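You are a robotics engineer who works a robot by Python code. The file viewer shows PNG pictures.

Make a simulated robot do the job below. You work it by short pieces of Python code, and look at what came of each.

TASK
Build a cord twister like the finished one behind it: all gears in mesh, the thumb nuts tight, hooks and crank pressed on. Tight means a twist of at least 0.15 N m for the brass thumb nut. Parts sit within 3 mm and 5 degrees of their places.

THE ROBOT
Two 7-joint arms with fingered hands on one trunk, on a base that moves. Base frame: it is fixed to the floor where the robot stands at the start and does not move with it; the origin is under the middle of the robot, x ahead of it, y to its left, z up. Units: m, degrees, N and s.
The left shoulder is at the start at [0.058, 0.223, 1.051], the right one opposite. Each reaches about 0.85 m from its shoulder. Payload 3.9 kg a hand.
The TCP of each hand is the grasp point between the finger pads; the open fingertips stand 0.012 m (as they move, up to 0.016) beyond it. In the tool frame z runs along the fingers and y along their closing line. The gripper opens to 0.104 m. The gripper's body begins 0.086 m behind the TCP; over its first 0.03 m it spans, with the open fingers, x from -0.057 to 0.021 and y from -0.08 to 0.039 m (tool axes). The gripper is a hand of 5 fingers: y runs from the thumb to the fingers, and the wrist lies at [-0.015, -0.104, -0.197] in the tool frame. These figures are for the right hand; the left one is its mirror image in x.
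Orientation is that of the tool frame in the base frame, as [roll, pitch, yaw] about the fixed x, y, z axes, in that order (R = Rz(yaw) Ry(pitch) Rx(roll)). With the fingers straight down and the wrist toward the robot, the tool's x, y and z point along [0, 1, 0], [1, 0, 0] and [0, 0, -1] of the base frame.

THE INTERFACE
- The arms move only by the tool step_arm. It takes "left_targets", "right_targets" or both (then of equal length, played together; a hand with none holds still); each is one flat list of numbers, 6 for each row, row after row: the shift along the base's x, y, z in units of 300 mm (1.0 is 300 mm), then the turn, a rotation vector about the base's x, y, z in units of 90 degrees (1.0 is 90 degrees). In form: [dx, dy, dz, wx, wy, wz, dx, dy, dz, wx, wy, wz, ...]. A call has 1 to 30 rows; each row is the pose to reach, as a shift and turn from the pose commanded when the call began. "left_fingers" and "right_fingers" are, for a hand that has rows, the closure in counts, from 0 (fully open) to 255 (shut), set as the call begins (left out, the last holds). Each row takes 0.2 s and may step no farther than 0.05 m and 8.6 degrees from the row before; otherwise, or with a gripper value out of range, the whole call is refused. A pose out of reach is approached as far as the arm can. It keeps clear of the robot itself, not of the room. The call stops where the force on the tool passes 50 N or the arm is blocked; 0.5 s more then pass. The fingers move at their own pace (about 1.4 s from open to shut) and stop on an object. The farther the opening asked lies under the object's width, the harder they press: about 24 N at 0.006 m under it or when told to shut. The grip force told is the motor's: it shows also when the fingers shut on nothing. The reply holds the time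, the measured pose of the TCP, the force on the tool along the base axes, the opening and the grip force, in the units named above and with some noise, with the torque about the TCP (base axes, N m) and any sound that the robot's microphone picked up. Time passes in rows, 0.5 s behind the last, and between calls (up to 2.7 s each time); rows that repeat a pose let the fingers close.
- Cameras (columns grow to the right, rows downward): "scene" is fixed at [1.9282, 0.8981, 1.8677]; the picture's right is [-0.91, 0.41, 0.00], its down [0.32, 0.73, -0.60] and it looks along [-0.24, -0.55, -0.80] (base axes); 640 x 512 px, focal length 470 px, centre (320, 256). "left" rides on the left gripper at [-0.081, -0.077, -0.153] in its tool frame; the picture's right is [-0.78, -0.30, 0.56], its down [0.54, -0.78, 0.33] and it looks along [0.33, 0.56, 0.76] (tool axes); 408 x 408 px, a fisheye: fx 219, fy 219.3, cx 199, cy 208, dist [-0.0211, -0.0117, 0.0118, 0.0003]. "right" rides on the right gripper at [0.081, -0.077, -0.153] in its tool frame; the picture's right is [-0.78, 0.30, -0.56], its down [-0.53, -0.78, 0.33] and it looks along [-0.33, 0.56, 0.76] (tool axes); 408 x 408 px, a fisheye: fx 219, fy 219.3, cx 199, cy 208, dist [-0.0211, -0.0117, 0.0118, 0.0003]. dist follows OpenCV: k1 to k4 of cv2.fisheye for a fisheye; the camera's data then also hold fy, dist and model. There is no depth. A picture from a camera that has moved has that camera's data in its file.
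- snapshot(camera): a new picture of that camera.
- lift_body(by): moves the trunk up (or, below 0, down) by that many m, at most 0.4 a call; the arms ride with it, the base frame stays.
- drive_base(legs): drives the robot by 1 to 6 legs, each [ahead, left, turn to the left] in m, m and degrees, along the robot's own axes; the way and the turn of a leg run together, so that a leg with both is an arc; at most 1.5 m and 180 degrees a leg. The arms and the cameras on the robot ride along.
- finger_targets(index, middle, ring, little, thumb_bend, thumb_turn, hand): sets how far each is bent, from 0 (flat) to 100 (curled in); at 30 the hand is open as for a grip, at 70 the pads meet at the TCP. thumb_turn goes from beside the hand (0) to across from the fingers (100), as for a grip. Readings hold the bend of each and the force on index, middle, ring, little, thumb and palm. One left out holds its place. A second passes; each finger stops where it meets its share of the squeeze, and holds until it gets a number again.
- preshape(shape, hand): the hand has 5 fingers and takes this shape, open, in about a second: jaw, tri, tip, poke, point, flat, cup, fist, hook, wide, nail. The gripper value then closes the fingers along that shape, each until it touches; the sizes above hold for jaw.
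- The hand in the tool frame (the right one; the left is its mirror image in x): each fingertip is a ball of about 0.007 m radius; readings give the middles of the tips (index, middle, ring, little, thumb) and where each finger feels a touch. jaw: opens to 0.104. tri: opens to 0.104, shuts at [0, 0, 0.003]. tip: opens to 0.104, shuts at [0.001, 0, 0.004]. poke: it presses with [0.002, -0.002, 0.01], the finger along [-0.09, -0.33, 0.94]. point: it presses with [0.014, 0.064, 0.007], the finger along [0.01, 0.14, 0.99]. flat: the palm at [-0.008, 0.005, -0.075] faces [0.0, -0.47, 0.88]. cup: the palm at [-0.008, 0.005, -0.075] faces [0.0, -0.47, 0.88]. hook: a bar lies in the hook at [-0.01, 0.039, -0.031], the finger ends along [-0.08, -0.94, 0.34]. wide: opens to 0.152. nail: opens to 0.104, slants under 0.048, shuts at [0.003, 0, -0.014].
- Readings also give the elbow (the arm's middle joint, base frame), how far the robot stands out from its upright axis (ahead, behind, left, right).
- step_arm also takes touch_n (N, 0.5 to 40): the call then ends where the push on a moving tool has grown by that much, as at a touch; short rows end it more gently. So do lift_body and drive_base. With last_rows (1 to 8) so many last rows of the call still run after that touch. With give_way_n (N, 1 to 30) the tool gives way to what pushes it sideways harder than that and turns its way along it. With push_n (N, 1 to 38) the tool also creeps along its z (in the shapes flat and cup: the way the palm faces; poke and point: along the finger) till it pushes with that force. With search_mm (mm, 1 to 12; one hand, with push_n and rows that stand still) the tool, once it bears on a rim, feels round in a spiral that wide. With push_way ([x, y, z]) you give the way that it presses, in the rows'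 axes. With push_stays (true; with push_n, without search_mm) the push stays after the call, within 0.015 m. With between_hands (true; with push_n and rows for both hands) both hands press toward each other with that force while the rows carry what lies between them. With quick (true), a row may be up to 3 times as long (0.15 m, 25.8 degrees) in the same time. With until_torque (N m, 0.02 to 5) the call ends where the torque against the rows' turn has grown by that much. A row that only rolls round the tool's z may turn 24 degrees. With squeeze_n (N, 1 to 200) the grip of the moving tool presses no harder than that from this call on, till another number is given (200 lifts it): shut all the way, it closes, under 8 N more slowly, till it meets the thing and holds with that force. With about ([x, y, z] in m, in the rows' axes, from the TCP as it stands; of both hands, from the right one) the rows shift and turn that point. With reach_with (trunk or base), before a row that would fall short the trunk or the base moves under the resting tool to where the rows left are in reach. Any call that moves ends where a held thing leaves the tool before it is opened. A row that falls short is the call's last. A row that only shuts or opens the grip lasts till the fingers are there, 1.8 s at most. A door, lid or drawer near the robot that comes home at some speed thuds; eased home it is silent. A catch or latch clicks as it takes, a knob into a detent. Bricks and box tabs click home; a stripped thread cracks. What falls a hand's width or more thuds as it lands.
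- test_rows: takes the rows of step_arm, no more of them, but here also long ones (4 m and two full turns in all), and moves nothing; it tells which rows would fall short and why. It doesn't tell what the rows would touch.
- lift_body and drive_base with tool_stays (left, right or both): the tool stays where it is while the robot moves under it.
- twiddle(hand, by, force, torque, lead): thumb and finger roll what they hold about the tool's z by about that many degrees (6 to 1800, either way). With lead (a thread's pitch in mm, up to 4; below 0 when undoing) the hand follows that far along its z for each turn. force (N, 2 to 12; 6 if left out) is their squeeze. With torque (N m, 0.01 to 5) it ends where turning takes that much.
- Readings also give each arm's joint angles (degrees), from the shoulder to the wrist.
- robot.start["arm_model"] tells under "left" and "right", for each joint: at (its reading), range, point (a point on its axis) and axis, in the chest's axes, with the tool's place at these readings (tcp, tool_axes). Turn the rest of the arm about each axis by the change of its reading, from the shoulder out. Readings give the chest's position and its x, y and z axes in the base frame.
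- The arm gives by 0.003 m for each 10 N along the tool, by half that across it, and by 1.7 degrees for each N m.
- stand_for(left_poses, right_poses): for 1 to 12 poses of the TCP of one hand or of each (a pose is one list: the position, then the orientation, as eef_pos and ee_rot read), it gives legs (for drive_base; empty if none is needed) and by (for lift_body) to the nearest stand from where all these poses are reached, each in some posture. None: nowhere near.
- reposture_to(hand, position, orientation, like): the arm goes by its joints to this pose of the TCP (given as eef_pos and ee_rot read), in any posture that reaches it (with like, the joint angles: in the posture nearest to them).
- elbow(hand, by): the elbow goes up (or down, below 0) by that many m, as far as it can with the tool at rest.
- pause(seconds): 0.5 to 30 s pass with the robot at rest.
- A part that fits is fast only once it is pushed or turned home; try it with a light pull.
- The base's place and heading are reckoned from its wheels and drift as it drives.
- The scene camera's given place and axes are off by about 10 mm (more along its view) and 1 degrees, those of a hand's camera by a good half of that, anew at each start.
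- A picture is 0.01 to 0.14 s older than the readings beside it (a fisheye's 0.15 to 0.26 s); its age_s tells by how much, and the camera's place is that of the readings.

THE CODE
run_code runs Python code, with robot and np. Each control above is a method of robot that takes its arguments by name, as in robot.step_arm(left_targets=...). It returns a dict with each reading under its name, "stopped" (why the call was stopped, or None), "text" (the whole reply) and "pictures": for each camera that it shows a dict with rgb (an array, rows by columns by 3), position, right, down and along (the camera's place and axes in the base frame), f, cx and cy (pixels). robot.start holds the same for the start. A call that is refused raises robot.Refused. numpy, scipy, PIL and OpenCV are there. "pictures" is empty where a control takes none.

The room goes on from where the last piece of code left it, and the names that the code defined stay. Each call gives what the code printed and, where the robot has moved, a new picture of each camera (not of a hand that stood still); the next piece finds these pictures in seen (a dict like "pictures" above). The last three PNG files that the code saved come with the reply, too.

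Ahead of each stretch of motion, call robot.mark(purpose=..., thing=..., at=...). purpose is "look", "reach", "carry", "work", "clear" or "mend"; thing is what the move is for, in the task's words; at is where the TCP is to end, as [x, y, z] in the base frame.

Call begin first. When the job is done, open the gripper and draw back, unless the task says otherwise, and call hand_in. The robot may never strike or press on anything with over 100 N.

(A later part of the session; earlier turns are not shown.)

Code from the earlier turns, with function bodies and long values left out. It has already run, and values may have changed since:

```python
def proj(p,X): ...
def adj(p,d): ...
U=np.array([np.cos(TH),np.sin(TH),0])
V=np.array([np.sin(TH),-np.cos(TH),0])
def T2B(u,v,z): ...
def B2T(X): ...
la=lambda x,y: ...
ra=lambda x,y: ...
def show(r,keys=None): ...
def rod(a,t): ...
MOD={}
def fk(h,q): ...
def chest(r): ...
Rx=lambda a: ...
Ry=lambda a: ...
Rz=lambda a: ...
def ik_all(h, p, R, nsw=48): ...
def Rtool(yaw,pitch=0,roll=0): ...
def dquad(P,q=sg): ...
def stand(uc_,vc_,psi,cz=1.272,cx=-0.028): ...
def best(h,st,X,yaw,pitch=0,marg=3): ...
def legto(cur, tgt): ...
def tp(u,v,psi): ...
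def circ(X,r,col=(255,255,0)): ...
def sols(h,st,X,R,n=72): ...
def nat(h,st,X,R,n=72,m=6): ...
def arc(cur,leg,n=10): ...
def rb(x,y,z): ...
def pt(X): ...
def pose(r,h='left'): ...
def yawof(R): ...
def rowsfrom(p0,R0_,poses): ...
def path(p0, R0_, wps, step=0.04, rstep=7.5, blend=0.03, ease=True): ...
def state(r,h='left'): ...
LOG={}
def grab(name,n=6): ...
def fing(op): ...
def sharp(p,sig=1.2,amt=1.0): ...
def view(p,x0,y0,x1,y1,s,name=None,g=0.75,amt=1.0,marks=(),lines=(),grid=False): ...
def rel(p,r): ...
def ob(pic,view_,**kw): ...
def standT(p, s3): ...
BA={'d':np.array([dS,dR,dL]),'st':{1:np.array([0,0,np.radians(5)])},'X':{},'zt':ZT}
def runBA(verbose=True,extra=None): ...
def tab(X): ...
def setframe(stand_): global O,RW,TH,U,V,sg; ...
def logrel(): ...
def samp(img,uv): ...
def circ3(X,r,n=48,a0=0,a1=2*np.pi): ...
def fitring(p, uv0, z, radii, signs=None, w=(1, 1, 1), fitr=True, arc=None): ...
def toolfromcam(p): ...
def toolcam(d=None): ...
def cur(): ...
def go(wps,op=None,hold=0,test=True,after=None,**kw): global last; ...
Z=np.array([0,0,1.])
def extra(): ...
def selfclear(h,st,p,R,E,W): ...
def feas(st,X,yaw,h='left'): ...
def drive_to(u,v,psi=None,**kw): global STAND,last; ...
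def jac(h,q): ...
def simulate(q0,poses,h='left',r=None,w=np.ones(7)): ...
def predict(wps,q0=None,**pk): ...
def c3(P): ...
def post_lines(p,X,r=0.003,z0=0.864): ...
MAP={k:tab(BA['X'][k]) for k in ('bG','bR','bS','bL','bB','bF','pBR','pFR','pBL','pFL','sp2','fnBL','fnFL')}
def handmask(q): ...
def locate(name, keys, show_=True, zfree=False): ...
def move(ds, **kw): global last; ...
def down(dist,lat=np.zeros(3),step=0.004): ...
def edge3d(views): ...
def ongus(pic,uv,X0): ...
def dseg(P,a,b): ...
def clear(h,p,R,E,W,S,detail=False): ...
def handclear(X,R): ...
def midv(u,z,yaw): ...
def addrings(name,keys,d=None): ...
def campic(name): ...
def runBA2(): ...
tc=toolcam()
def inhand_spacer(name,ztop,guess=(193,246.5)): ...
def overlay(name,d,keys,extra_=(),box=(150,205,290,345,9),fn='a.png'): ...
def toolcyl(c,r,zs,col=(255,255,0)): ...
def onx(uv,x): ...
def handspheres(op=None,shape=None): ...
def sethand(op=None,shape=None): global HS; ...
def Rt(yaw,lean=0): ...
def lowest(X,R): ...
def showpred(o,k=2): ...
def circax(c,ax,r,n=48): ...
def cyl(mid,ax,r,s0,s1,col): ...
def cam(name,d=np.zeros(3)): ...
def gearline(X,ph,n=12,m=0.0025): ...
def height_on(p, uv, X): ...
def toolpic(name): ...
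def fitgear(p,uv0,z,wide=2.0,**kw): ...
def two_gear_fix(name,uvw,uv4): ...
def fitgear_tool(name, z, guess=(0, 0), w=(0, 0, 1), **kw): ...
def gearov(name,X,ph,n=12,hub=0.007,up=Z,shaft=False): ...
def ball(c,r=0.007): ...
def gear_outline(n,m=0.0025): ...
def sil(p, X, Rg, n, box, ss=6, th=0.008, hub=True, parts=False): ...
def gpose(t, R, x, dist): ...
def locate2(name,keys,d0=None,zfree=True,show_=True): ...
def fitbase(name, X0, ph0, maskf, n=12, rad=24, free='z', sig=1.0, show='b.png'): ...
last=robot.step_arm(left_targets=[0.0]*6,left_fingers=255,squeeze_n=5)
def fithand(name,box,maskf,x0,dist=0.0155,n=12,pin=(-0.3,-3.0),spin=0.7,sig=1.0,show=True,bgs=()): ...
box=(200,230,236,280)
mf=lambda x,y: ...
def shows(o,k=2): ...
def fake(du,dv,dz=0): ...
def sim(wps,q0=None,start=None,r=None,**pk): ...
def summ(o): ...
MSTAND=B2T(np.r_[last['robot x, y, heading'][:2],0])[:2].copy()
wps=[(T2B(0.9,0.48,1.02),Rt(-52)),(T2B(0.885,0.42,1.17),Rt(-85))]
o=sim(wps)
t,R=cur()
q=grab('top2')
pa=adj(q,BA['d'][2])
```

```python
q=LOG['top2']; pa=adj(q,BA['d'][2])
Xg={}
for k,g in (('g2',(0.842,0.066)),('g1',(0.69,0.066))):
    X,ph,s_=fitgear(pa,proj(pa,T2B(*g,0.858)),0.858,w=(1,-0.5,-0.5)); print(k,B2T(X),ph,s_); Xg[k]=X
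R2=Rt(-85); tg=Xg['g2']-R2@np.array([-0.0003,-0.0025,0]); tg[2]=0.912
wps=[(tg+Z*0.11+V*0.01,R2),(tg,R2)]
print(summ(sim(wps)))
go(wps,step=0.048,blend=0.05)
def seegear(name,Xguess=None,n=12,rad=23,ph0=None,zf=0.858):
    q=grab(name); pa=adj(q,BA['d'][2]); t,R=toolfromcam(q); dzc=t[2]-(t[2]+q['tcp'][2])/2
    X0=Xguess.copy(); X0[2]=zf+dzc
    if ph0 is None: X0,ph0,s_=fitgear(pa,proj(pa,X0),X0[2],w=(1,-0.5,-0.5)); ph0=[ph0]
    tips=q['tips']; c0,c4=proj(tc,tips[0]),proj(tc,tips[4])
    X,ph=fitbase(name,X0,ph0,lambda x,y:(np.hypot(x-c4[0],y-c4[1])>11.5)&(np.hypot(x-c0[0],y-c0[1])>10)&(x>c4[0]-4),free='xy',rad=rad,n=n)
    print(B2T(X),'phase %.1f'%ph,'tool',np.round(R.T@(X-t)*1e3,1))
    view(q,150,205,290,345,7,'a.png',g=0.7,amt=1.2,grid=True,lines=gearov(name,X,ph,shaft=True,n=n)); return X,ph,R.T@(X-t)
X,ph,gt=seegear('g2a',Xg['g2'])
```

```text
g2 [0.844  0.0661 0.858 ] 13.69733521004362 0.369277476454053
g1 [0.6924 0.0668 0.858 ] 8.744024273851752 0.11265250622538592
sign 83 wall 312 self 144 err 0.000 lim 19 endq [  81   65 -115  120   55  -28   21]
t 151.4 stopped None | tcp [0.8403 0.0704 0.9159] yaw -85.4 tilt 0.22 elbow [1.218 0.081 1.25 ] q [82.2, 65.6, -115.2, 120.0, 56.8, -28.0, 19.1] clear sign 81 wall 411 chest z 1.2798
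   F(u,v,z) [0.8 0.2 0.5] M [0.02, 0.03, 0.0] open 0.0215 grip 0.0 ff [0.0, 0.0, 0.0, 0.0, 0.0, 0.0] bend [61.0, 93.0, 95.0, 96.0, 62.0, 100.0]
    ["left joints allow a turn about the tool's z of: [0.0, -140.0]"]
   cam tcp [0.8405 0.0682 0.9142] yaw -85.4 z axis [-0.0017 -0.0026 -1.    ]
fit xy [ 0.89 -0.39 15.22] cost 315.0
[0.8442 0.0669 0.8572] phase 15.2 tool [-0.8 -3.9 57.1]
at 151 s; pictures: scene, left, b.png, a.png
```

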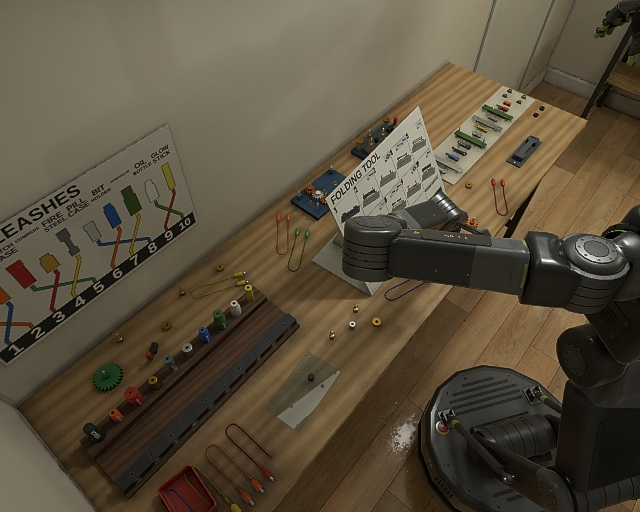

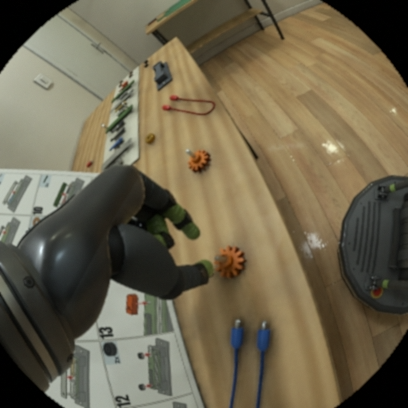

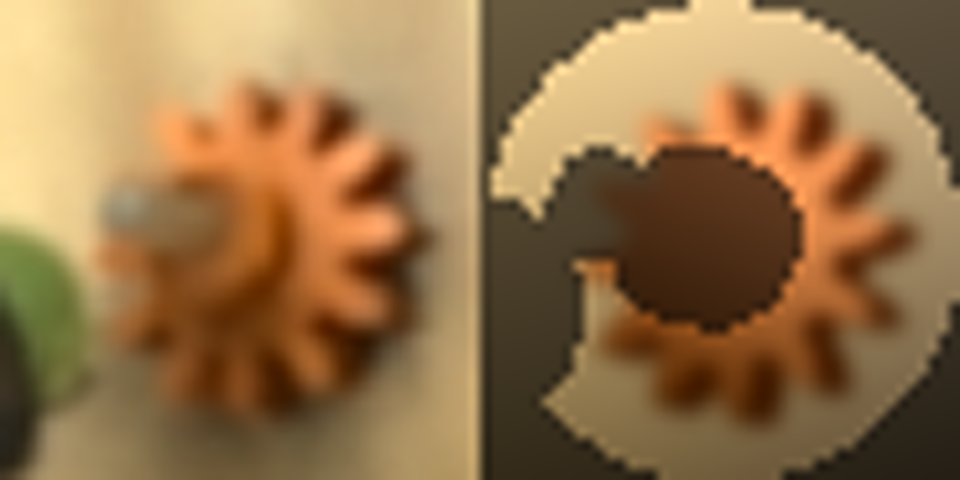

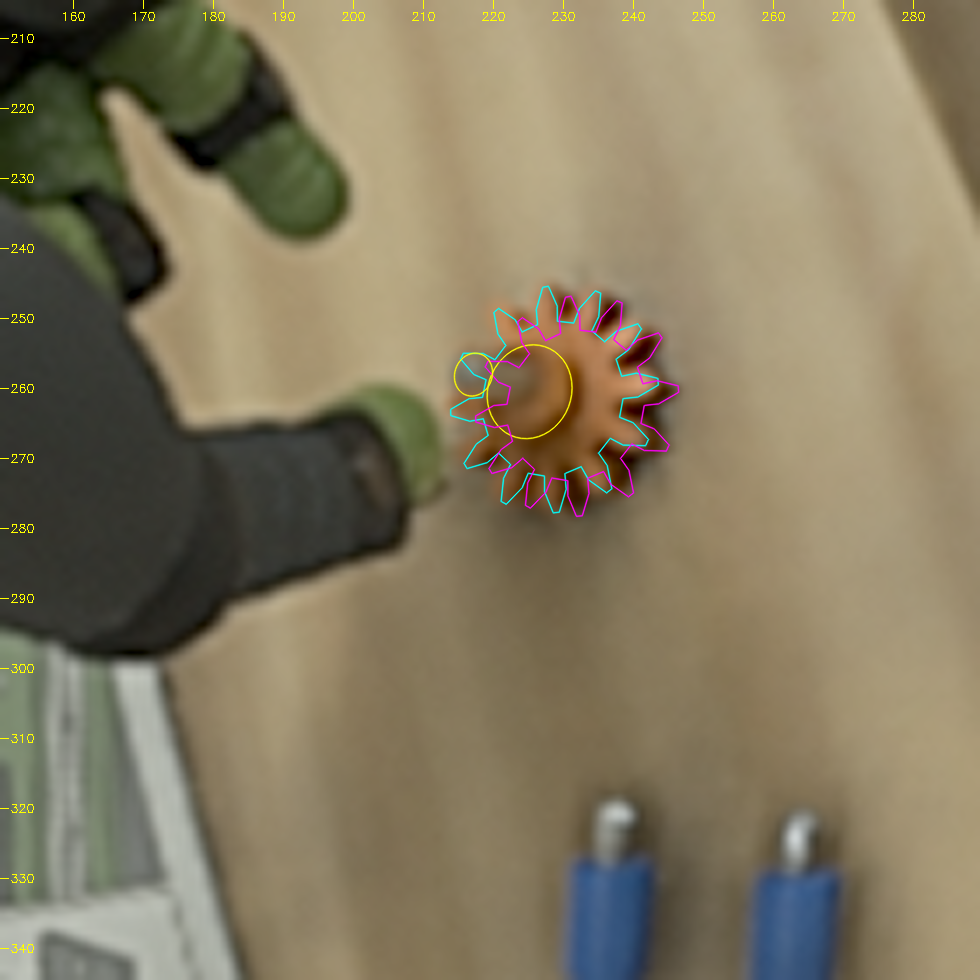

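```python
def descend_to(X,yaw,ztcp,off=(-0.0003,-0.0025),zf=0.858,touch=4):
    # X: face centre as seen in the last picture (camera frame heights)
    t,R=cur(); R2=Rt(yaw); tg=X-R2@np.array([off[0],off[1],0]); lat=tg-t; lat[2]=0; dz=t[2]-X[2]-(ztcp-zf); w=np.array([0,0,yaw-yawof(R)])
    fr=[(0.7,0.2),(1,0.48),(1,0.76),(1,0.94),(1,1)]
    return move([np.r_[lat*a-Z*dz*b,w*a] for a,b in fr],touch_n=touch)
descend_to(X,-80,0.878)
t,R=cur()
X1,ph1,gt=seegear('g2b',t+R@np.array([-0.0003,-0.0025,0.02]),ph0=[ph],rad=24)
if abs(gt[0]+0.0003)<0.0013 and abs(gt[1]+0.0025)<0.002:
    last=robot.step_arm(left_targets=[0.0]*6,left_fingers=255,squeeze_n=5); state(last); print(last['left_fingertips'])
```

```text
t 153.3 stopped None | tcp [0.8415 0.0706 0.8772] yaw -79.6 tilt 0.00 elbow [1.214 0.08  1.222] q [71.9, 63.8, -110.4, 117.7, 41.2, -28.8, 33.9] clear sign 62 wall 412 chest z 1.2798
   F(u,v,z) [-0.1 -1.  -0.8] M [0.01, -0.04, -0.04] open 0.0215 grip 0.0 ff [0.0, 0.0, 0.0, 0.0, 0.0, 0.0] bend [61.0, 93.0, 95.0, 96.0, 62.0, 100.0]
    ["left joints allow a turn about the tool's z of: [10.0, -140.0]"]
   cam tcp [0.8429 0.068  0.8762] dz read -38.7
fit xy [ 0.63 -0.66 14.89] cost 159.1
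[0.846  0.0666 0.8575] phase 14.9 tool [-0.8 -3.2 18.7]
t 154.8 stopped None | tcp [0.8414 0.0705 0.8775] yaw -79.7 tilt 0.00 elbow [1.214 0.08  1.222] q [71.9, 63.8, -110.4, 117.7, 41.2, -28.8, 33.9] clear sign 62 wall 412 chest z 1.2798
   F(u,v,z) [-0.4 -1.   0.3] M [-0.01, -0.02, 0.02] open 0.0027 grip 4.6 ff [5.0, 0.0, 0.0, 0.0, 5.0, 0.0] bend [69.0, 96.0, 98.0, 99.0, 69.0, 100.0]
    ["left joints allow a turn about the tool's z of: [10.0, -140.0]", 'left_mean force: [0.1, 0.28, 0.38]', 'left_touch: [[-0.0007, 0.0024, 0.0051], -, -, -, [-0.0012, -0.0041, 0.0047]]']
[[-0.0007, 0.0078, 0.004], [0.0091, -0.0035, -0.0519], [0.0246, -0.0073, -0.0599], [0.0353, -0.0066, -0.0649], [-0.0002, -0.0094, 0.0031]]
at 155 s; pictures: scene, left, b.png, a.png
```

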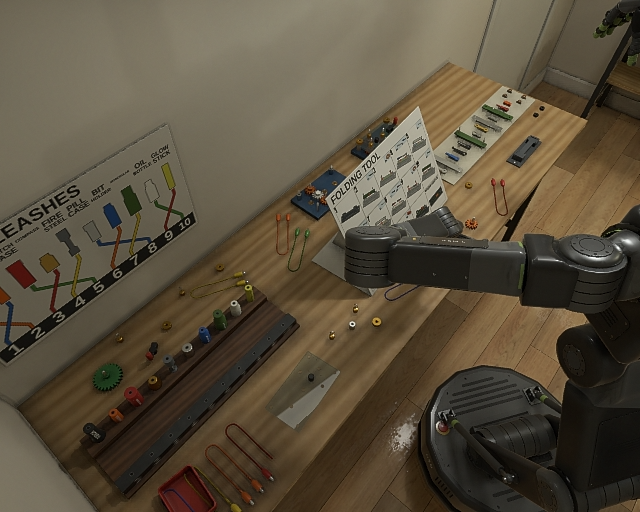

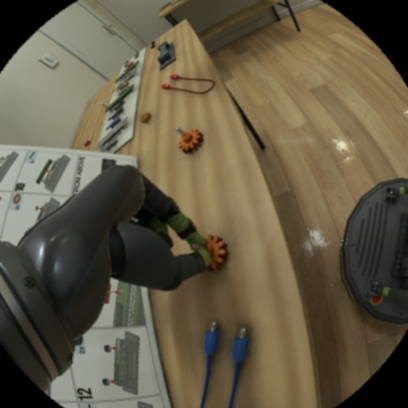

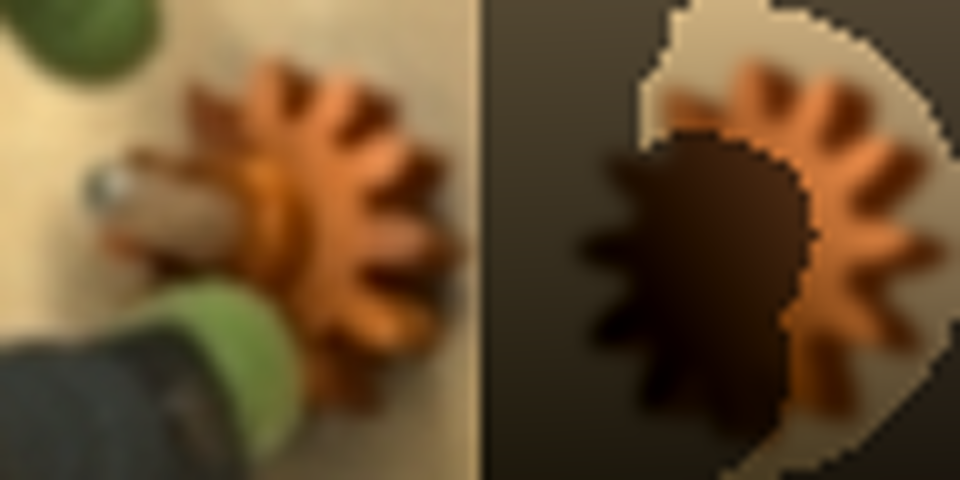

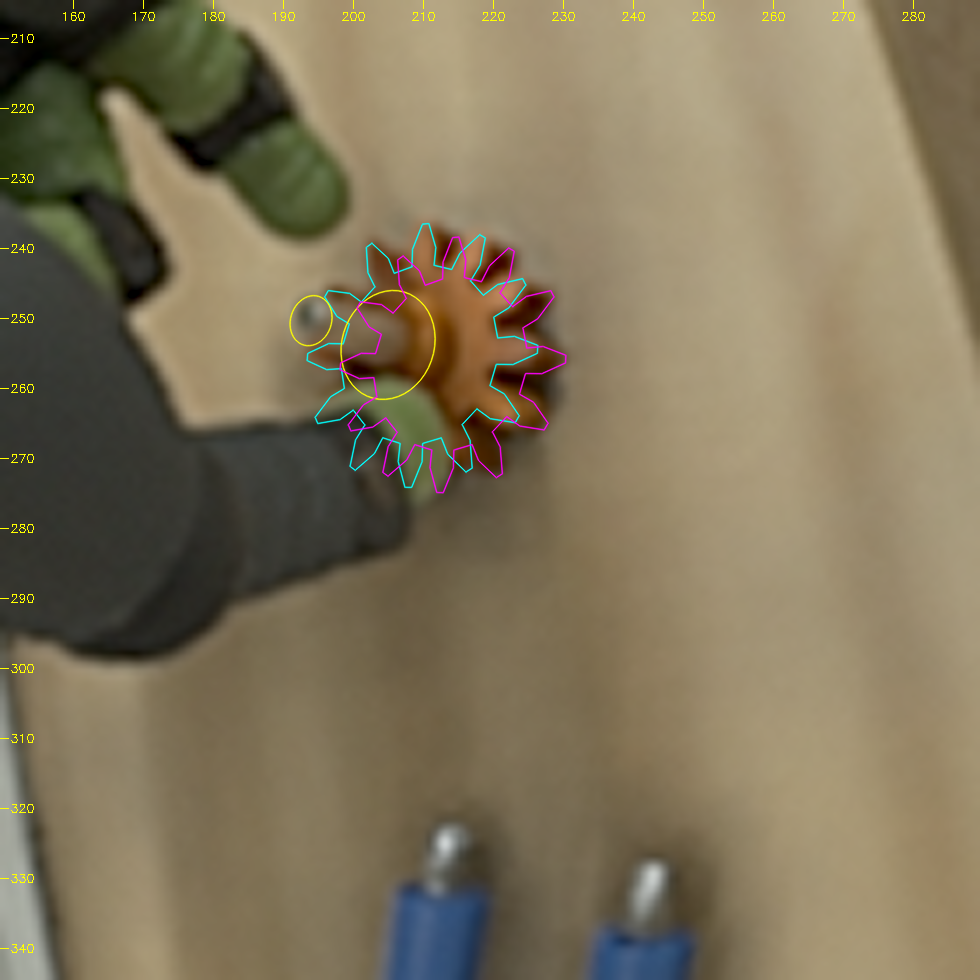

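```python
t,R=cur()
robot.mark(purpose="carry",thing="orange gear",at=list(T2B(0.9346,0.4622,0.895)))
wps=[(t+Z*0.02,R),(t+Z*0.13+V*0.01,Rt(-84)),(T2B(0.90,0.2,1.18),Rt(-90))]
print(summ(sim(wps))); go(wps,step=0.045,blend=0.04)
ff=last['left_finger forces']; assert ff[0]>3 and ff[4]>3
drive_to(MSTAND[0],MSTAND[1])
q=grab('top3'); pa=adj(q,BA['d'][2])
d=locate2('top3',['bL','bR','bG'],zfree=False)
view(q,150,150,330,380,4,'a.png',lines=[proj(pa,circ3(T2B(*MAP[k])+d,0.008)) for k in ('bL','bR','bG')])
```

```text
sign 74 wall 290 self 141 err 0.000 lim 19 endq [110  73 -97  99 116 -69 -30]
t 157.6 stopped None | tcp [0.8973 0.2014 1.1809] yaw -90.2 tilt 0.54 elbow [1.253 0.058 1.32 ] q [111.2, 73.2, -98.1, 99.3, 116.0, -68.1, -30.3] clear sign 110 wall 289 chest z 1.2798
   F(u,v,z) [ 0.4 -0.7 -0.1] M [0.0, 0.01, -0.02] open 0.001 grip 5.2 ff [5.0, 0.1, 0.1, 0.1, 4.9, 0.1] bend [68.0, 100.0, 100.0, 100.0, 70.0, 100.0]
    ["left joints allow a turn about the tool's z of: [140.0, -200.0]", 'left_touch: [[-0.001, 0.0029, 0.0041], -, -, -, [-0.0014, -0.0029, 0.0035]]']
   cam tcp [0.8968 0.1998 1.1797] yaw -90.2 z axis [ 0.002  -0.0062 -1.    ]
leg [0.182 0.123 0.   ]
robot [ 0.8874 -0.1272  0.    ] -35.26830962816655
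t 159.9 stopped None | tcp [0.8957 0.4223 1.1809] yaw -90.3 tilt 0.28 elbow [1.251 0.277 1.32 ] q [111.1, 73.2, -98.1, 99.3, 116.2, -68.2, -30.3] clear sign 125 wall 67 chest z 1.28
   F(u,v,z) [ 1.2  0.9 -1.6] M [-0.01, 0.0, 0.01] open 0.001 grip 4.9 ff [5.0, 0.0, 0.0, 0.0, 5.0, 0.0] bend [68.0, 100.0, 100.0, 100.0, 70.0, 100.0]
    ['left_touch: [[-0.0012, 0.0033, 0.0032], -, -, -, [-0.0016, -0.0033, 0.0034]]']
map shift (u,v,z) mm [-1.39  1.9   0.06] {'bL': ([-0.03, -0.14], 8.2, True), 'bR': ([-0.04, 0.27], 7.9, True), 'bG': ([0.08, -0.05], 8.2, True)}
at 160 s; pictures: scene, right, left, a.png
```

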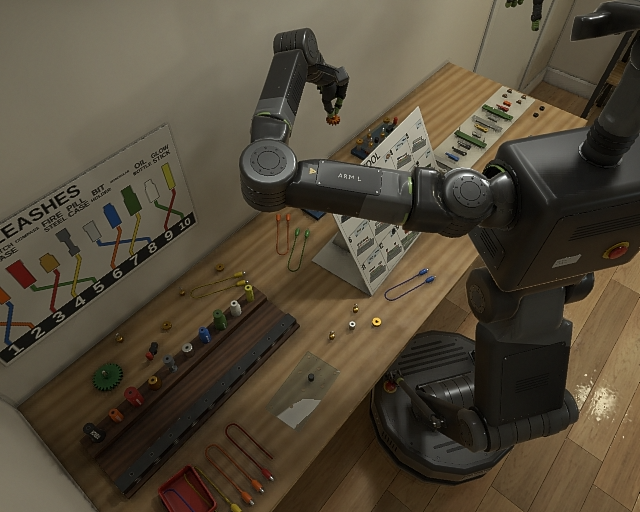

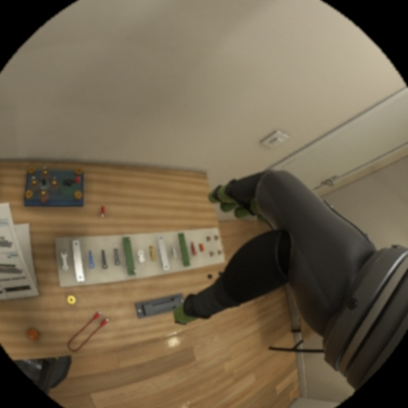

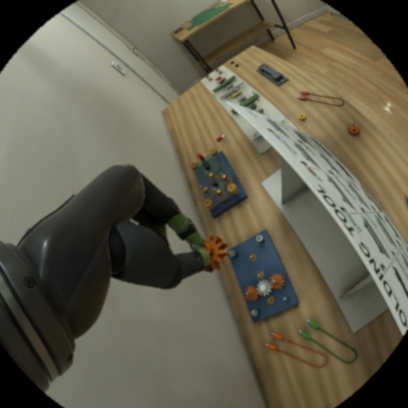

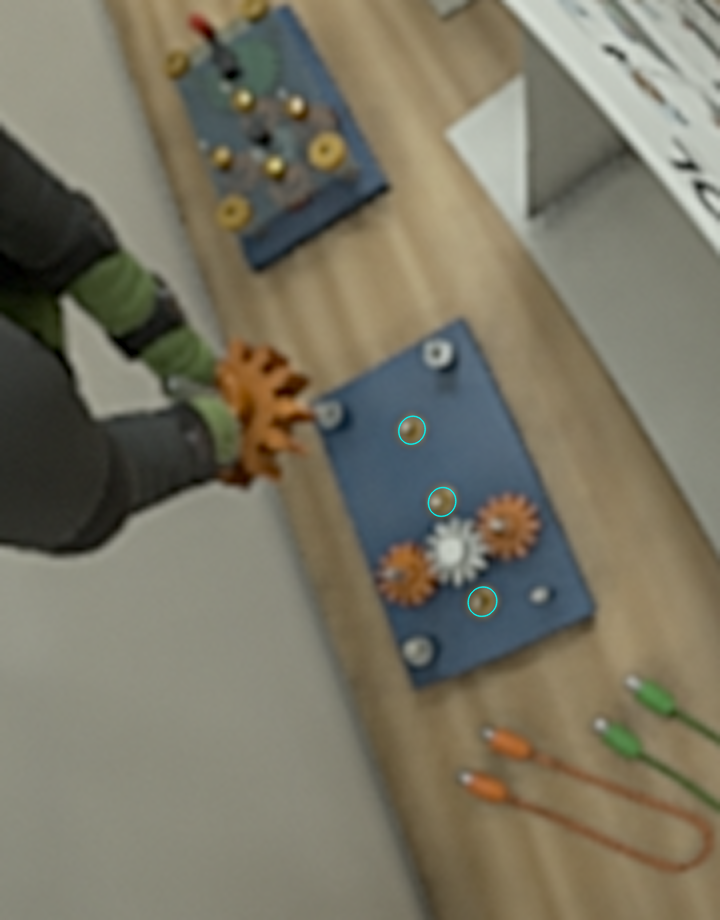

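```python
q=LOG['top3']; pa=adj(q,BA['d'][2]); tips=q['tips']; print(tips[[0,4]])
c0,c4=proj(tc,tips[0]),proj(tc,tips[4])
mf=lambda x,y:(np.hypot(x-c0[0],y-c0[1])>9.5)&(np.hypot(x-c4[0],y-c4[1])>11)&(x>205)&(np.hypot(x-206,y-250)>7)&(x<227+0*y)|((y<247)&(x>=227))
e1,e2=[proj(pa,T2B(u_,0.559,0.85)+d) for u_ in (0.8,0.92)]
wall=lambda x,y:(x-e1[0])*(e2[1]-e1[1])-(y-e1[1])*(e2[0]-e1[0])<0
x,X,Rg,up=fithand('top3',box,mf,[[-1.3,0,0,0,p_] for p_ in (-8,0,8)],dist=0.015,pin=(-1.2,0),bgs=[wall])
G=gear_outline(12)
view(q,170,215,250,295,12,'a.png',g=0.7,amt=1.2,lines=[proj(pa,X+G@Rg.T),(proj(pa,X+(G-Z*0.008)@Rg.T),(255,0,255))],grid=True)
```

```text
[[-0.0007  0.0078  0.004 ]
 [ 0.0006 -0.0079  0.0026]]
fit [-0.84 -0.23  0.88  0.26  5.16] cost 310.5 face (tool) [ 0.  0. 19.] bottom (tool) [ 0.5  0.2 27. ] tilt 3.4
at 160 s; pictures: b.png, a.png
```

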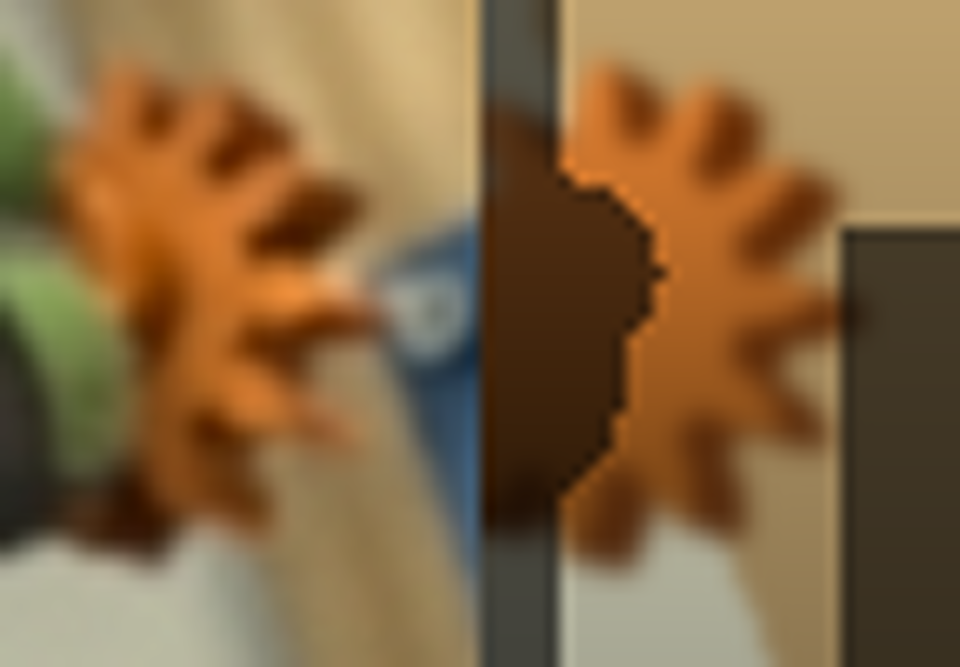

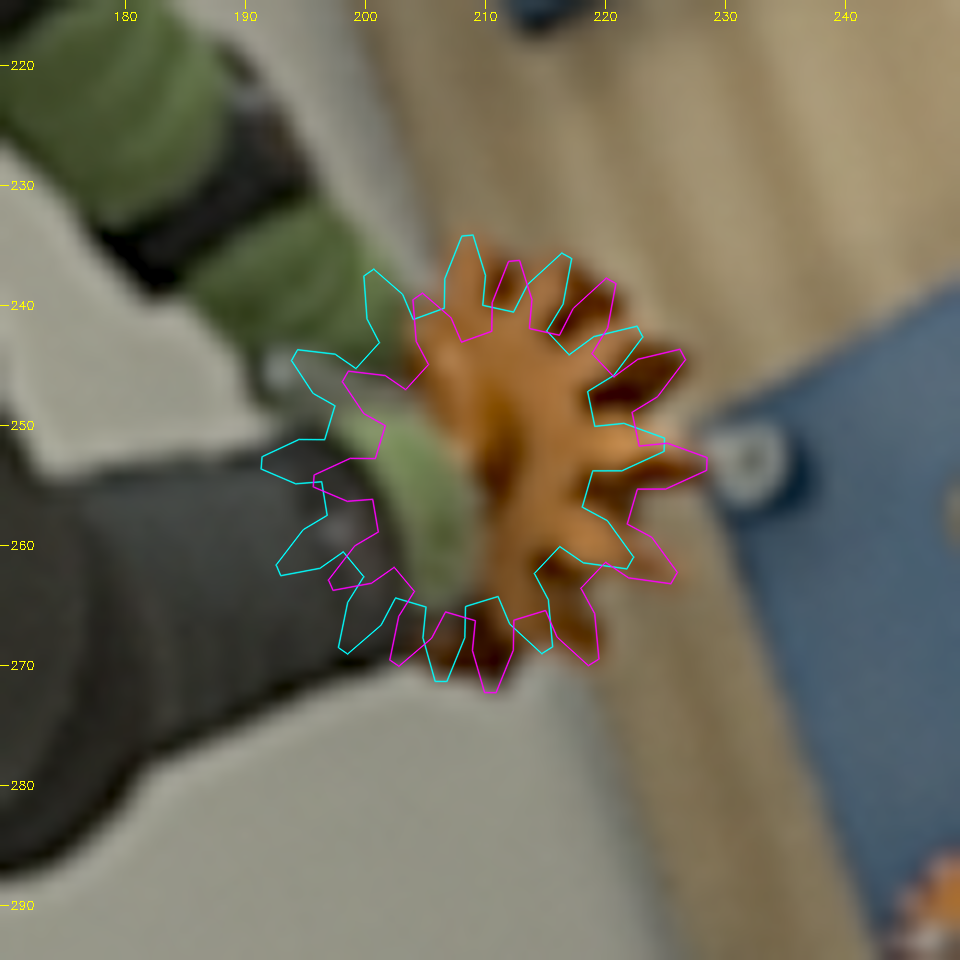

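```python
GB=np.array([0.0005,0.0002,0.027]); R2=Rt(-91.3)
tg=T2B(*MAP['bL'])+d*[1,1,0]-R2@(GB*[1,1,0]); tg[2]=0.936
wps=[(tg+Z*0.1-V*0.005,R2),(tg,R2)]
print(summ(sim(wps))); go(wps,step=0.045,blend=0.05)
q=grab('g2c'); pa=adj(q,BA['d'][2]); t,R=toolfromcam(q)
d=locate2('g2c',['bL','bG','spFR','fnFL'],d0=d)
print('pin in tool',np.round(R.T@(T2B(*MAP['bL'])+d-t)*1e3,1))
view(q,150,170,290,330,6,'a.png',g=0.7,amt=1.2,grid=True,lines=[proj(pa,circ3(T2B(*MAP[k])+d,0.008)) for k in ('bL','bR','bG')]+post_lines(pa,T2B(*MAP['pFL'])+d,z0=0.864+d[2]))
```

```text
sign 63 wall 24 self 285 err 0.000 lim 38 endq [  83   70 -107   85  126  -42  -63]
t 162.3 stopped None | tcp [0.9318 0.4625 0.9417] yaw -91.1 tilt 0.10 elbow [1.241 0.287 1.26 ] q [83.5, 71.0, -107.1, 86.0, 124.6, -42.5, -61.8] clear sign 63 wall 26 chest z 1.2796
   F(u,v,z) [-0.  -0.9  0.1] M [-0.01, 0.01, 0.01] open 0.0009 grip 4.6 ff [4.9, 0.1, 0.0, 0.0, 5.0, 0.0] bend [68.0, 100.0, 100.0, 100.0, 70.0, 100.0]
    ["left joints allow a turn about the tool's z of: [130.0, -20.0]", 'left_touch: [[-0.0014, 0.0041, 0.0038], -, -, -, [-0.001, -0.0028, 0.0033]]']
   cam tcp [0.9328 0.4616 0.9408] yaw -91.1 z axis [-0.002   0.0004 -1.    ]
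map shift (u,v,z) mm [-2.91  1.75  1.83] {'bL': ([0.0, -0.04], 8.2, True), 'bG': ([0.01, 0.05], 8.4, True), 'spFR': ([0.99, 0.78], 8.1, False), 'fnFL': ([-1.63, 0.27], 14.1, False)}
pin in tool [ 2.5  1.  73.8]
at 162 s; pictures: scene, left, a.png
```

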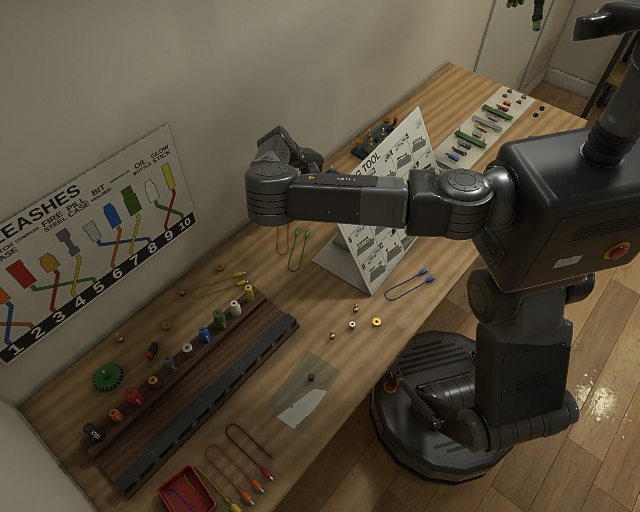

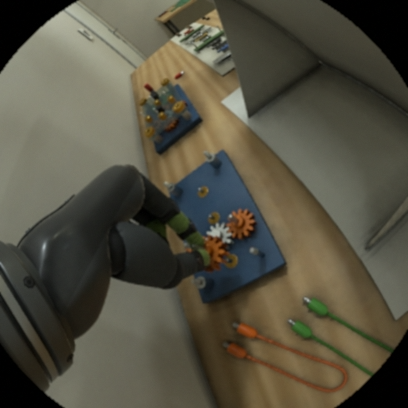

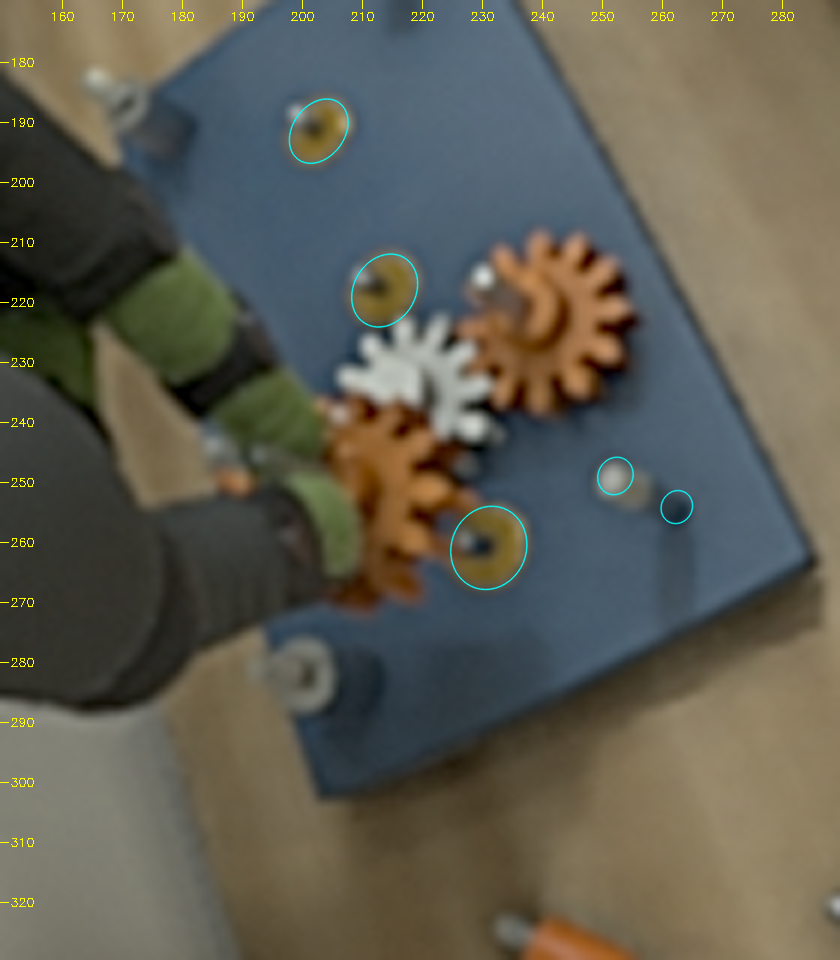

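```python
d=locate2('g2c',['bL','bG','bR','spBL'],d0=d); t,R=cur(); pt=R.T@(T2B(*MAP['bL'])+d-t); print(pt)
lat=R@((pt-GB)*[1,1,0]); lat[2]=0; dz=pt[2]-0.0435
move([lat*0.6-Z*dz*0.27,lat-Z*dz*0.7,lat-Z*dz],touch_n=3)
q=grab('g2d'); pa=adj(q,BA['d'][2]); t,R=toolfromcam(q)
d=locate2('g2d',['bG','bR','spBL'],d0=d)
XF=T2B(*MAP['bF'][:2],0.8755)+d
print('pin in tool',np.round(R.T@(T2B(*MAP['bL'])+d-t)*1e3,1))
view(q,150,170,290,330,6,'a.png',g=0.7,amt=1.2,grid=True,lines=[proj(pa,circ3(T2B(*MAP[k])+d,0.008)) for k in ('bL','bR','bG')]+post_lines(pa,T2B(*MAP['pFL'])+d,z0=0.864+d[2])+[proj(pa,gearline(XF,5.2))])
```

```text
map shift (u,v,z) mm [-3.62  1.91  1.11] {'bL': ([-0.06, -0.42], 8.2, True), 'bG': ([0.04, -0.05], 8.4, True), 'bR': ([0.2, 0.28], 8.0, True), 'spBL': ([-0.11, 0.08], 6.7, True)}
[0.0027 0.0018 0.0745]
t 163.9 stopped None | tcp [0.9312 0.4652 0.9101] yaw -91.1 tilt 0.10 elbow [1.228 0.289 1.247] q [78.3, 68.5, -105.9, 82.3, 127.3, -39.9, -66.2] clear sign 75 wall 23 chest z 1.2796
   F(u,v,z) [ 0.2  0.4 -0.5] M [-0.03, 0.02, -0.02] open 0.0009 grip 5.1 ff [4.9, 0.0, 0.1, 0.0, 5.0, 0.0] bend [68.0, 100.0, 100.0, 100.0, 70.0, 100.0]
    ["left joints allow a turn about the tool's z of: [130.0, -20.0]", 'left_touch: [[-0.0012, 0.004, 0.004], -, -, -, [-0.0008, -0.0037, 0.0035]]']
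   cam tcp [0.9339 0.4638 0.9086] dz read -31.6
map shift (u,v,z) mm [-0.96  1.05 -2.18] {'bG': ([-0.09, -0.09], 8.3, True), 'bR': ([0.07, 0.07], 8.0, True), 'spBL': ([-0.05, -0.45], 6.0, False)}
pin in tool [-0.5  0.4 45.6]
at 164 s; pictures: scene, left, a.png
```

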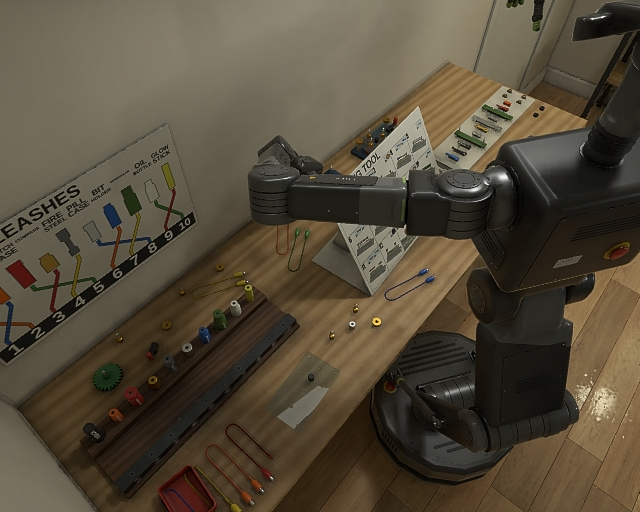

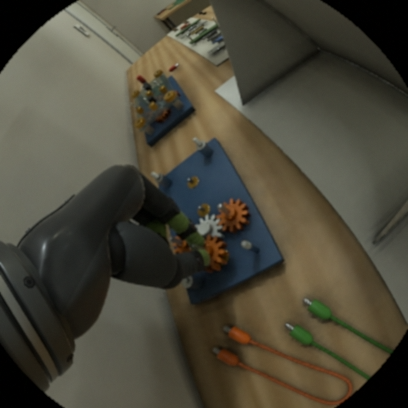

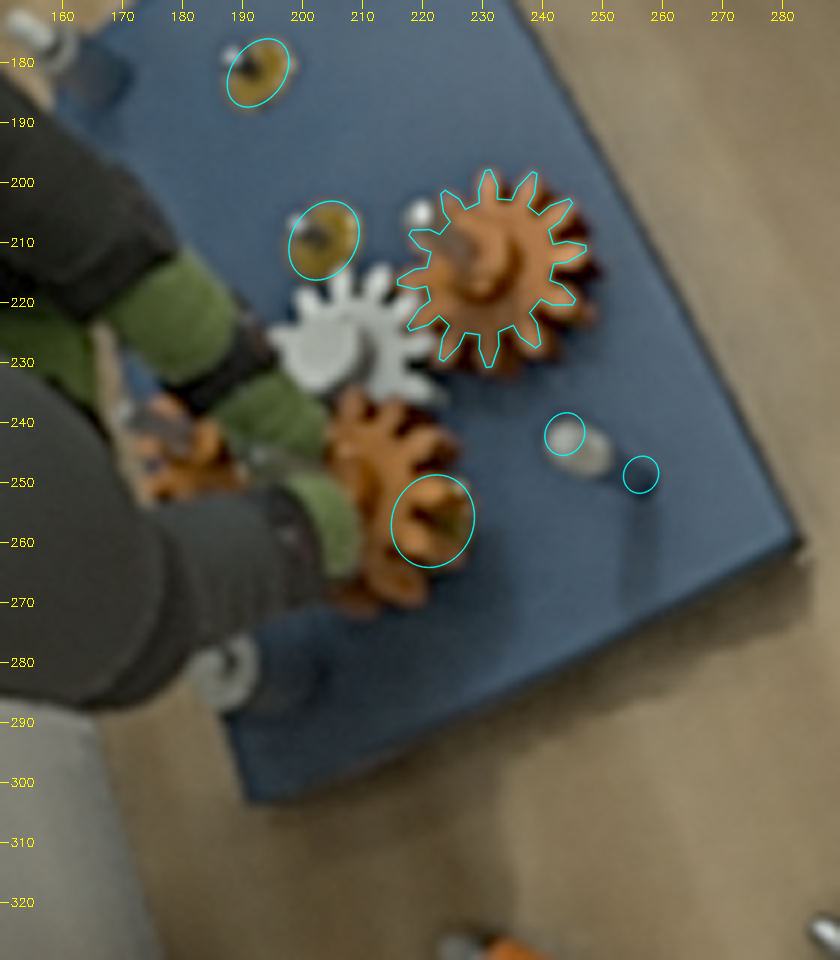

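```python
t,R=cur()
lat=R@np.array([-0.0012,-0.0001,0]); lat[2]=0
move(down(0.020,lat,0.003),touch_n=2.5)
q=grab('g2e'); pa=adj(q,BA['d'][2]); t,R=toolfromcam(q)
d=locate2('g2e',['bG','bR'],d0=d*[1,1,0])
XF=T2B(*MAP['bF'][:2],0.8755)+d
print('pin in tool',np.round(R.T@(T2B(*MAP['bL'])+d-t)*1e3,1))
view(q,150,170,290,330,6,'a.png',g=0.7,amt=1.2,grid=True,lines=[proj(pa,circ3(T2B(*MAP[k])+d,0.008)) for k in ('bR','bG')]+post_lines(pa,T2B(*MAP['pFL'])+d,z0=0.864+d[2])+[proj(pa,gearline(XF,5.2)),proj(pa,gearline(T2B(*MAP['bL'][:2],0.8755)+d,4))])
```

```text
t 165.9 stopped stopped in row 7 (left hand): the force on the tool changed by as much as was asked; the commanded pose now lies on the row's line, as far along as the tool got | tcp [0.9316 0.4646 0.896 ] yaw -91.1 tilt 0.10 elbow [1.223 0.293 1.239] q [75.8, 67.8, -105.1, 81.2, 128.1, -38.8, -67.9] clear sign 79 wall 24 chest z 1.2796
   F(u,v,z) [0.4 0.1 0. ] M [0.01, 0.01, 0.03] open 0.0008 grip 5.0 ff [5.2, 0.0, 0.0, 0.0, 5.1, 0.0] bend [68.0, 100.0, 100.0, 100.0, 70.0, 100.0]
    ["left joints allow a turn about the tool's z of: [130.0, -20.0]", "stopped in row 7 (left hand): the force on the tool changed by as much as was asked; the commanded pose now lies on the row's line, as far along as the tool got", 'left_touch: [[0.0001, 0.0031, 0.0041], -, -, -, [0.0001, -0.0041, 0.0043]]']
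   cam tcp [0.9321 0.4634 0.895 ] dz read -14.1
map shift (u,v,z) mm [-3.65  1.91 -0.84] {'bG': ([-0.06, -0.03], 8.2, True), 'bR': ([0.05, 0.03], 8.0, True)}
pin in tool [ 0.8  1.3 30.7]
at 166 s; pictures: scene, left, a.png
```

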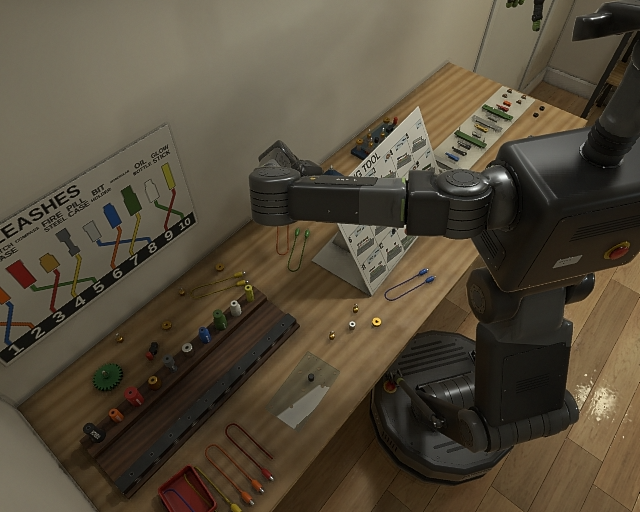

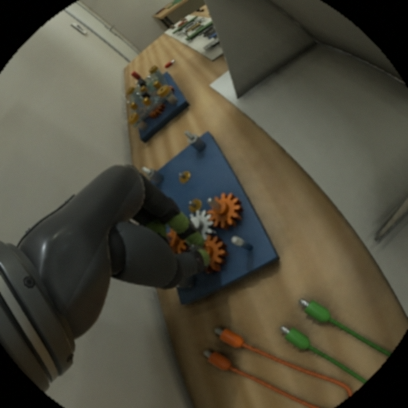

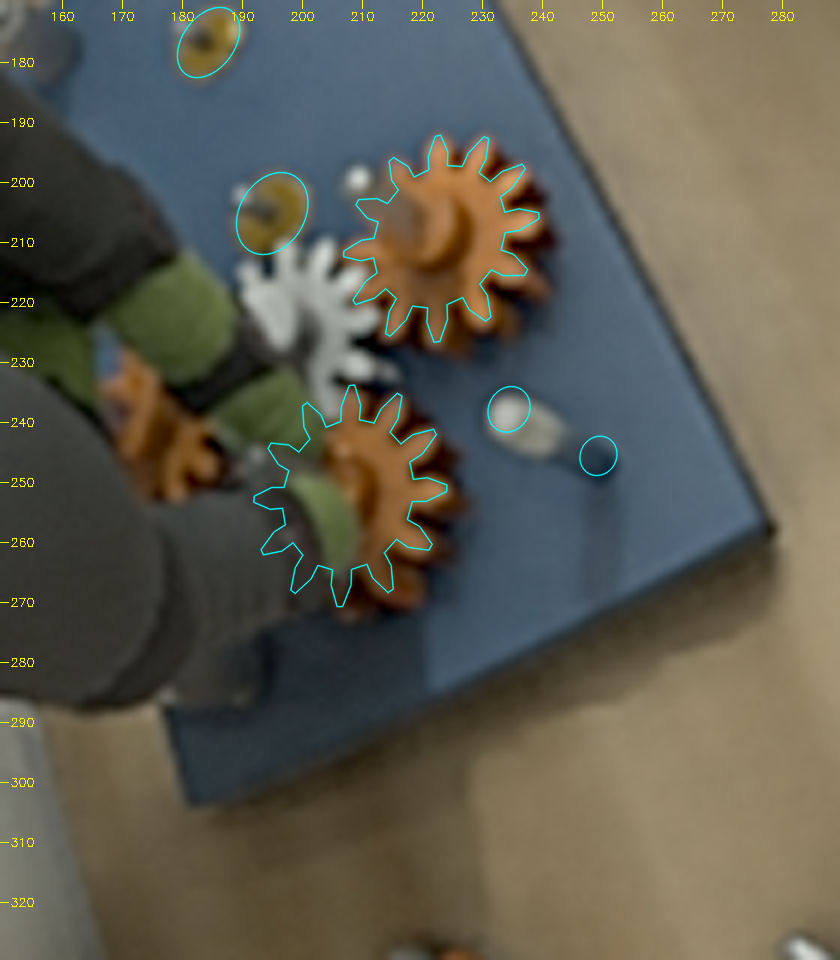

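```python
t,R=cur()
robot.mark(purpose="clear",thing="orange gear",at=list(t+Z*0.04))
move([np.zeros(3),np.zeros(3),Z*0.008,Z*0.022,Z*0.042],op=0.021)
q=grab('g2f')
view(q,170,190,290,310,8,'c.png',g=0.7,amt=1.2,grid=True)
robot.mark(purpose="reach",thing="orange gear",at=list(T2B(0.6924,0.0668,0.878)))
wps=[(T2B(0.915,0.455,1.03),Rt(-88)),(T2B(0.83,0.41,1.17),Rt(-85))]
print(summ(sim(wps))); go(wps,step=0.048,blend=0.05)
drive_to(MSTAND[0],MSTAND[1]-0.2)
q=grab('top4'); pa=adj(q,BA['d'][2])
X,ph,s_=fitgear(pa,proj(pa,T2B(0.6924,0.0668,0.858)),0.858,w=(1,-0.5,-0.5)); print(B2T(X),ph,s_); Xg['g1']=X
c=proj(pa,X).astype(int); view(q,c[0]-40,c[1]-40,c[0]+40,c[1]+40,8,'a.png',lines=gearov('top4',X,ph,shaft=True)[:1])
```

```text
t 168.5 stopped None | tcp [0.9318 0.4651 0.9407] yaw -91.1 tilt 0.10 elbow [1.236 0.286 1.254] q [81.0, 70.8, -104.0, 85.4, 123.6, -43.1, -61.5] clear sign 66 wall 23 chest z 1.2796
   F(u,v,z) [ 0.4 -0.4  0.2] M [-0.01, -0.01, -0.02] open 0.0203 grip 0.1 ff [0.0, 0.0, 0.1, 0.0, 0.0, 0.0] bend [61.0, 93.0, 95.0, 96.0, 62.0, 100.0]
    ["left joints allow a turn about the tool's z of: [130.0, -20.0]"]
   cam tcp [0.9322 0.4635 0.9384] dz read 44.7
sign 60 wall 28 self 266 err 0.000 lim 43 endq [109  65 -98 100 109 -61 -16]
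t 170.9 stopped None | tcp [0.8291 0.4108 1.1696] yaw -85.1 tilt 0.28 elbow [1.213 0.301 1.329] q [109.7, 65.2, -99.4, 101.2, 109.2, -60.6, -16.1] clear sign 106 wall 85 chest z 1.2796
   F(u,v,z) [-0.5  0.1  0. ] M [0.02, -0.01, -0.01] open 0.0203 grip 0.0 ff [0.0, 0.1, 0.1, 0.0, 0.0, 0.1] bend [61.0, 93.0, 95.0, 96.0, 62.0, 100.0]
    ["left joints allow a turn about the tool's z of: [150.0, -190.0]"]
   cam tcp [0.8305 0.4093 1.1693] yaw -85.0 z axis [ 0.0009 -0.0019 -1.    ]
leg [-0.163 -0.115  0.   ]
robot [ 0.8853 -0.3219  0.    ] -35.26830962816655
t 172.7 stopped None | tcp [0.8296 0.2158 1.1674] yaw -85.2 tilt 0.10 elbow [1.212 0.099 1.33 ] q [109.6, 65.1, -99.4, 101.1, 109.1, -60.6, -16.0] clear sign 96 wall 280 chest z 1.2795
   F(u,v,z) [-0.7  1.2  0.5] M [0.06, -0.02, -0.01] open 0.0203 grip 0.2 ff [0.1, 0.0, 0.0, 0.0, 0.1, 0.0] bend [61.0, 93.0, 95.0, 96.0, 62.0, 100.0]
[0.6958 0.0673 0.858 ] -5.759899973303576 0.08902454233401622
at 173 s; pictures: scene, right, left, c.png, a.png
```

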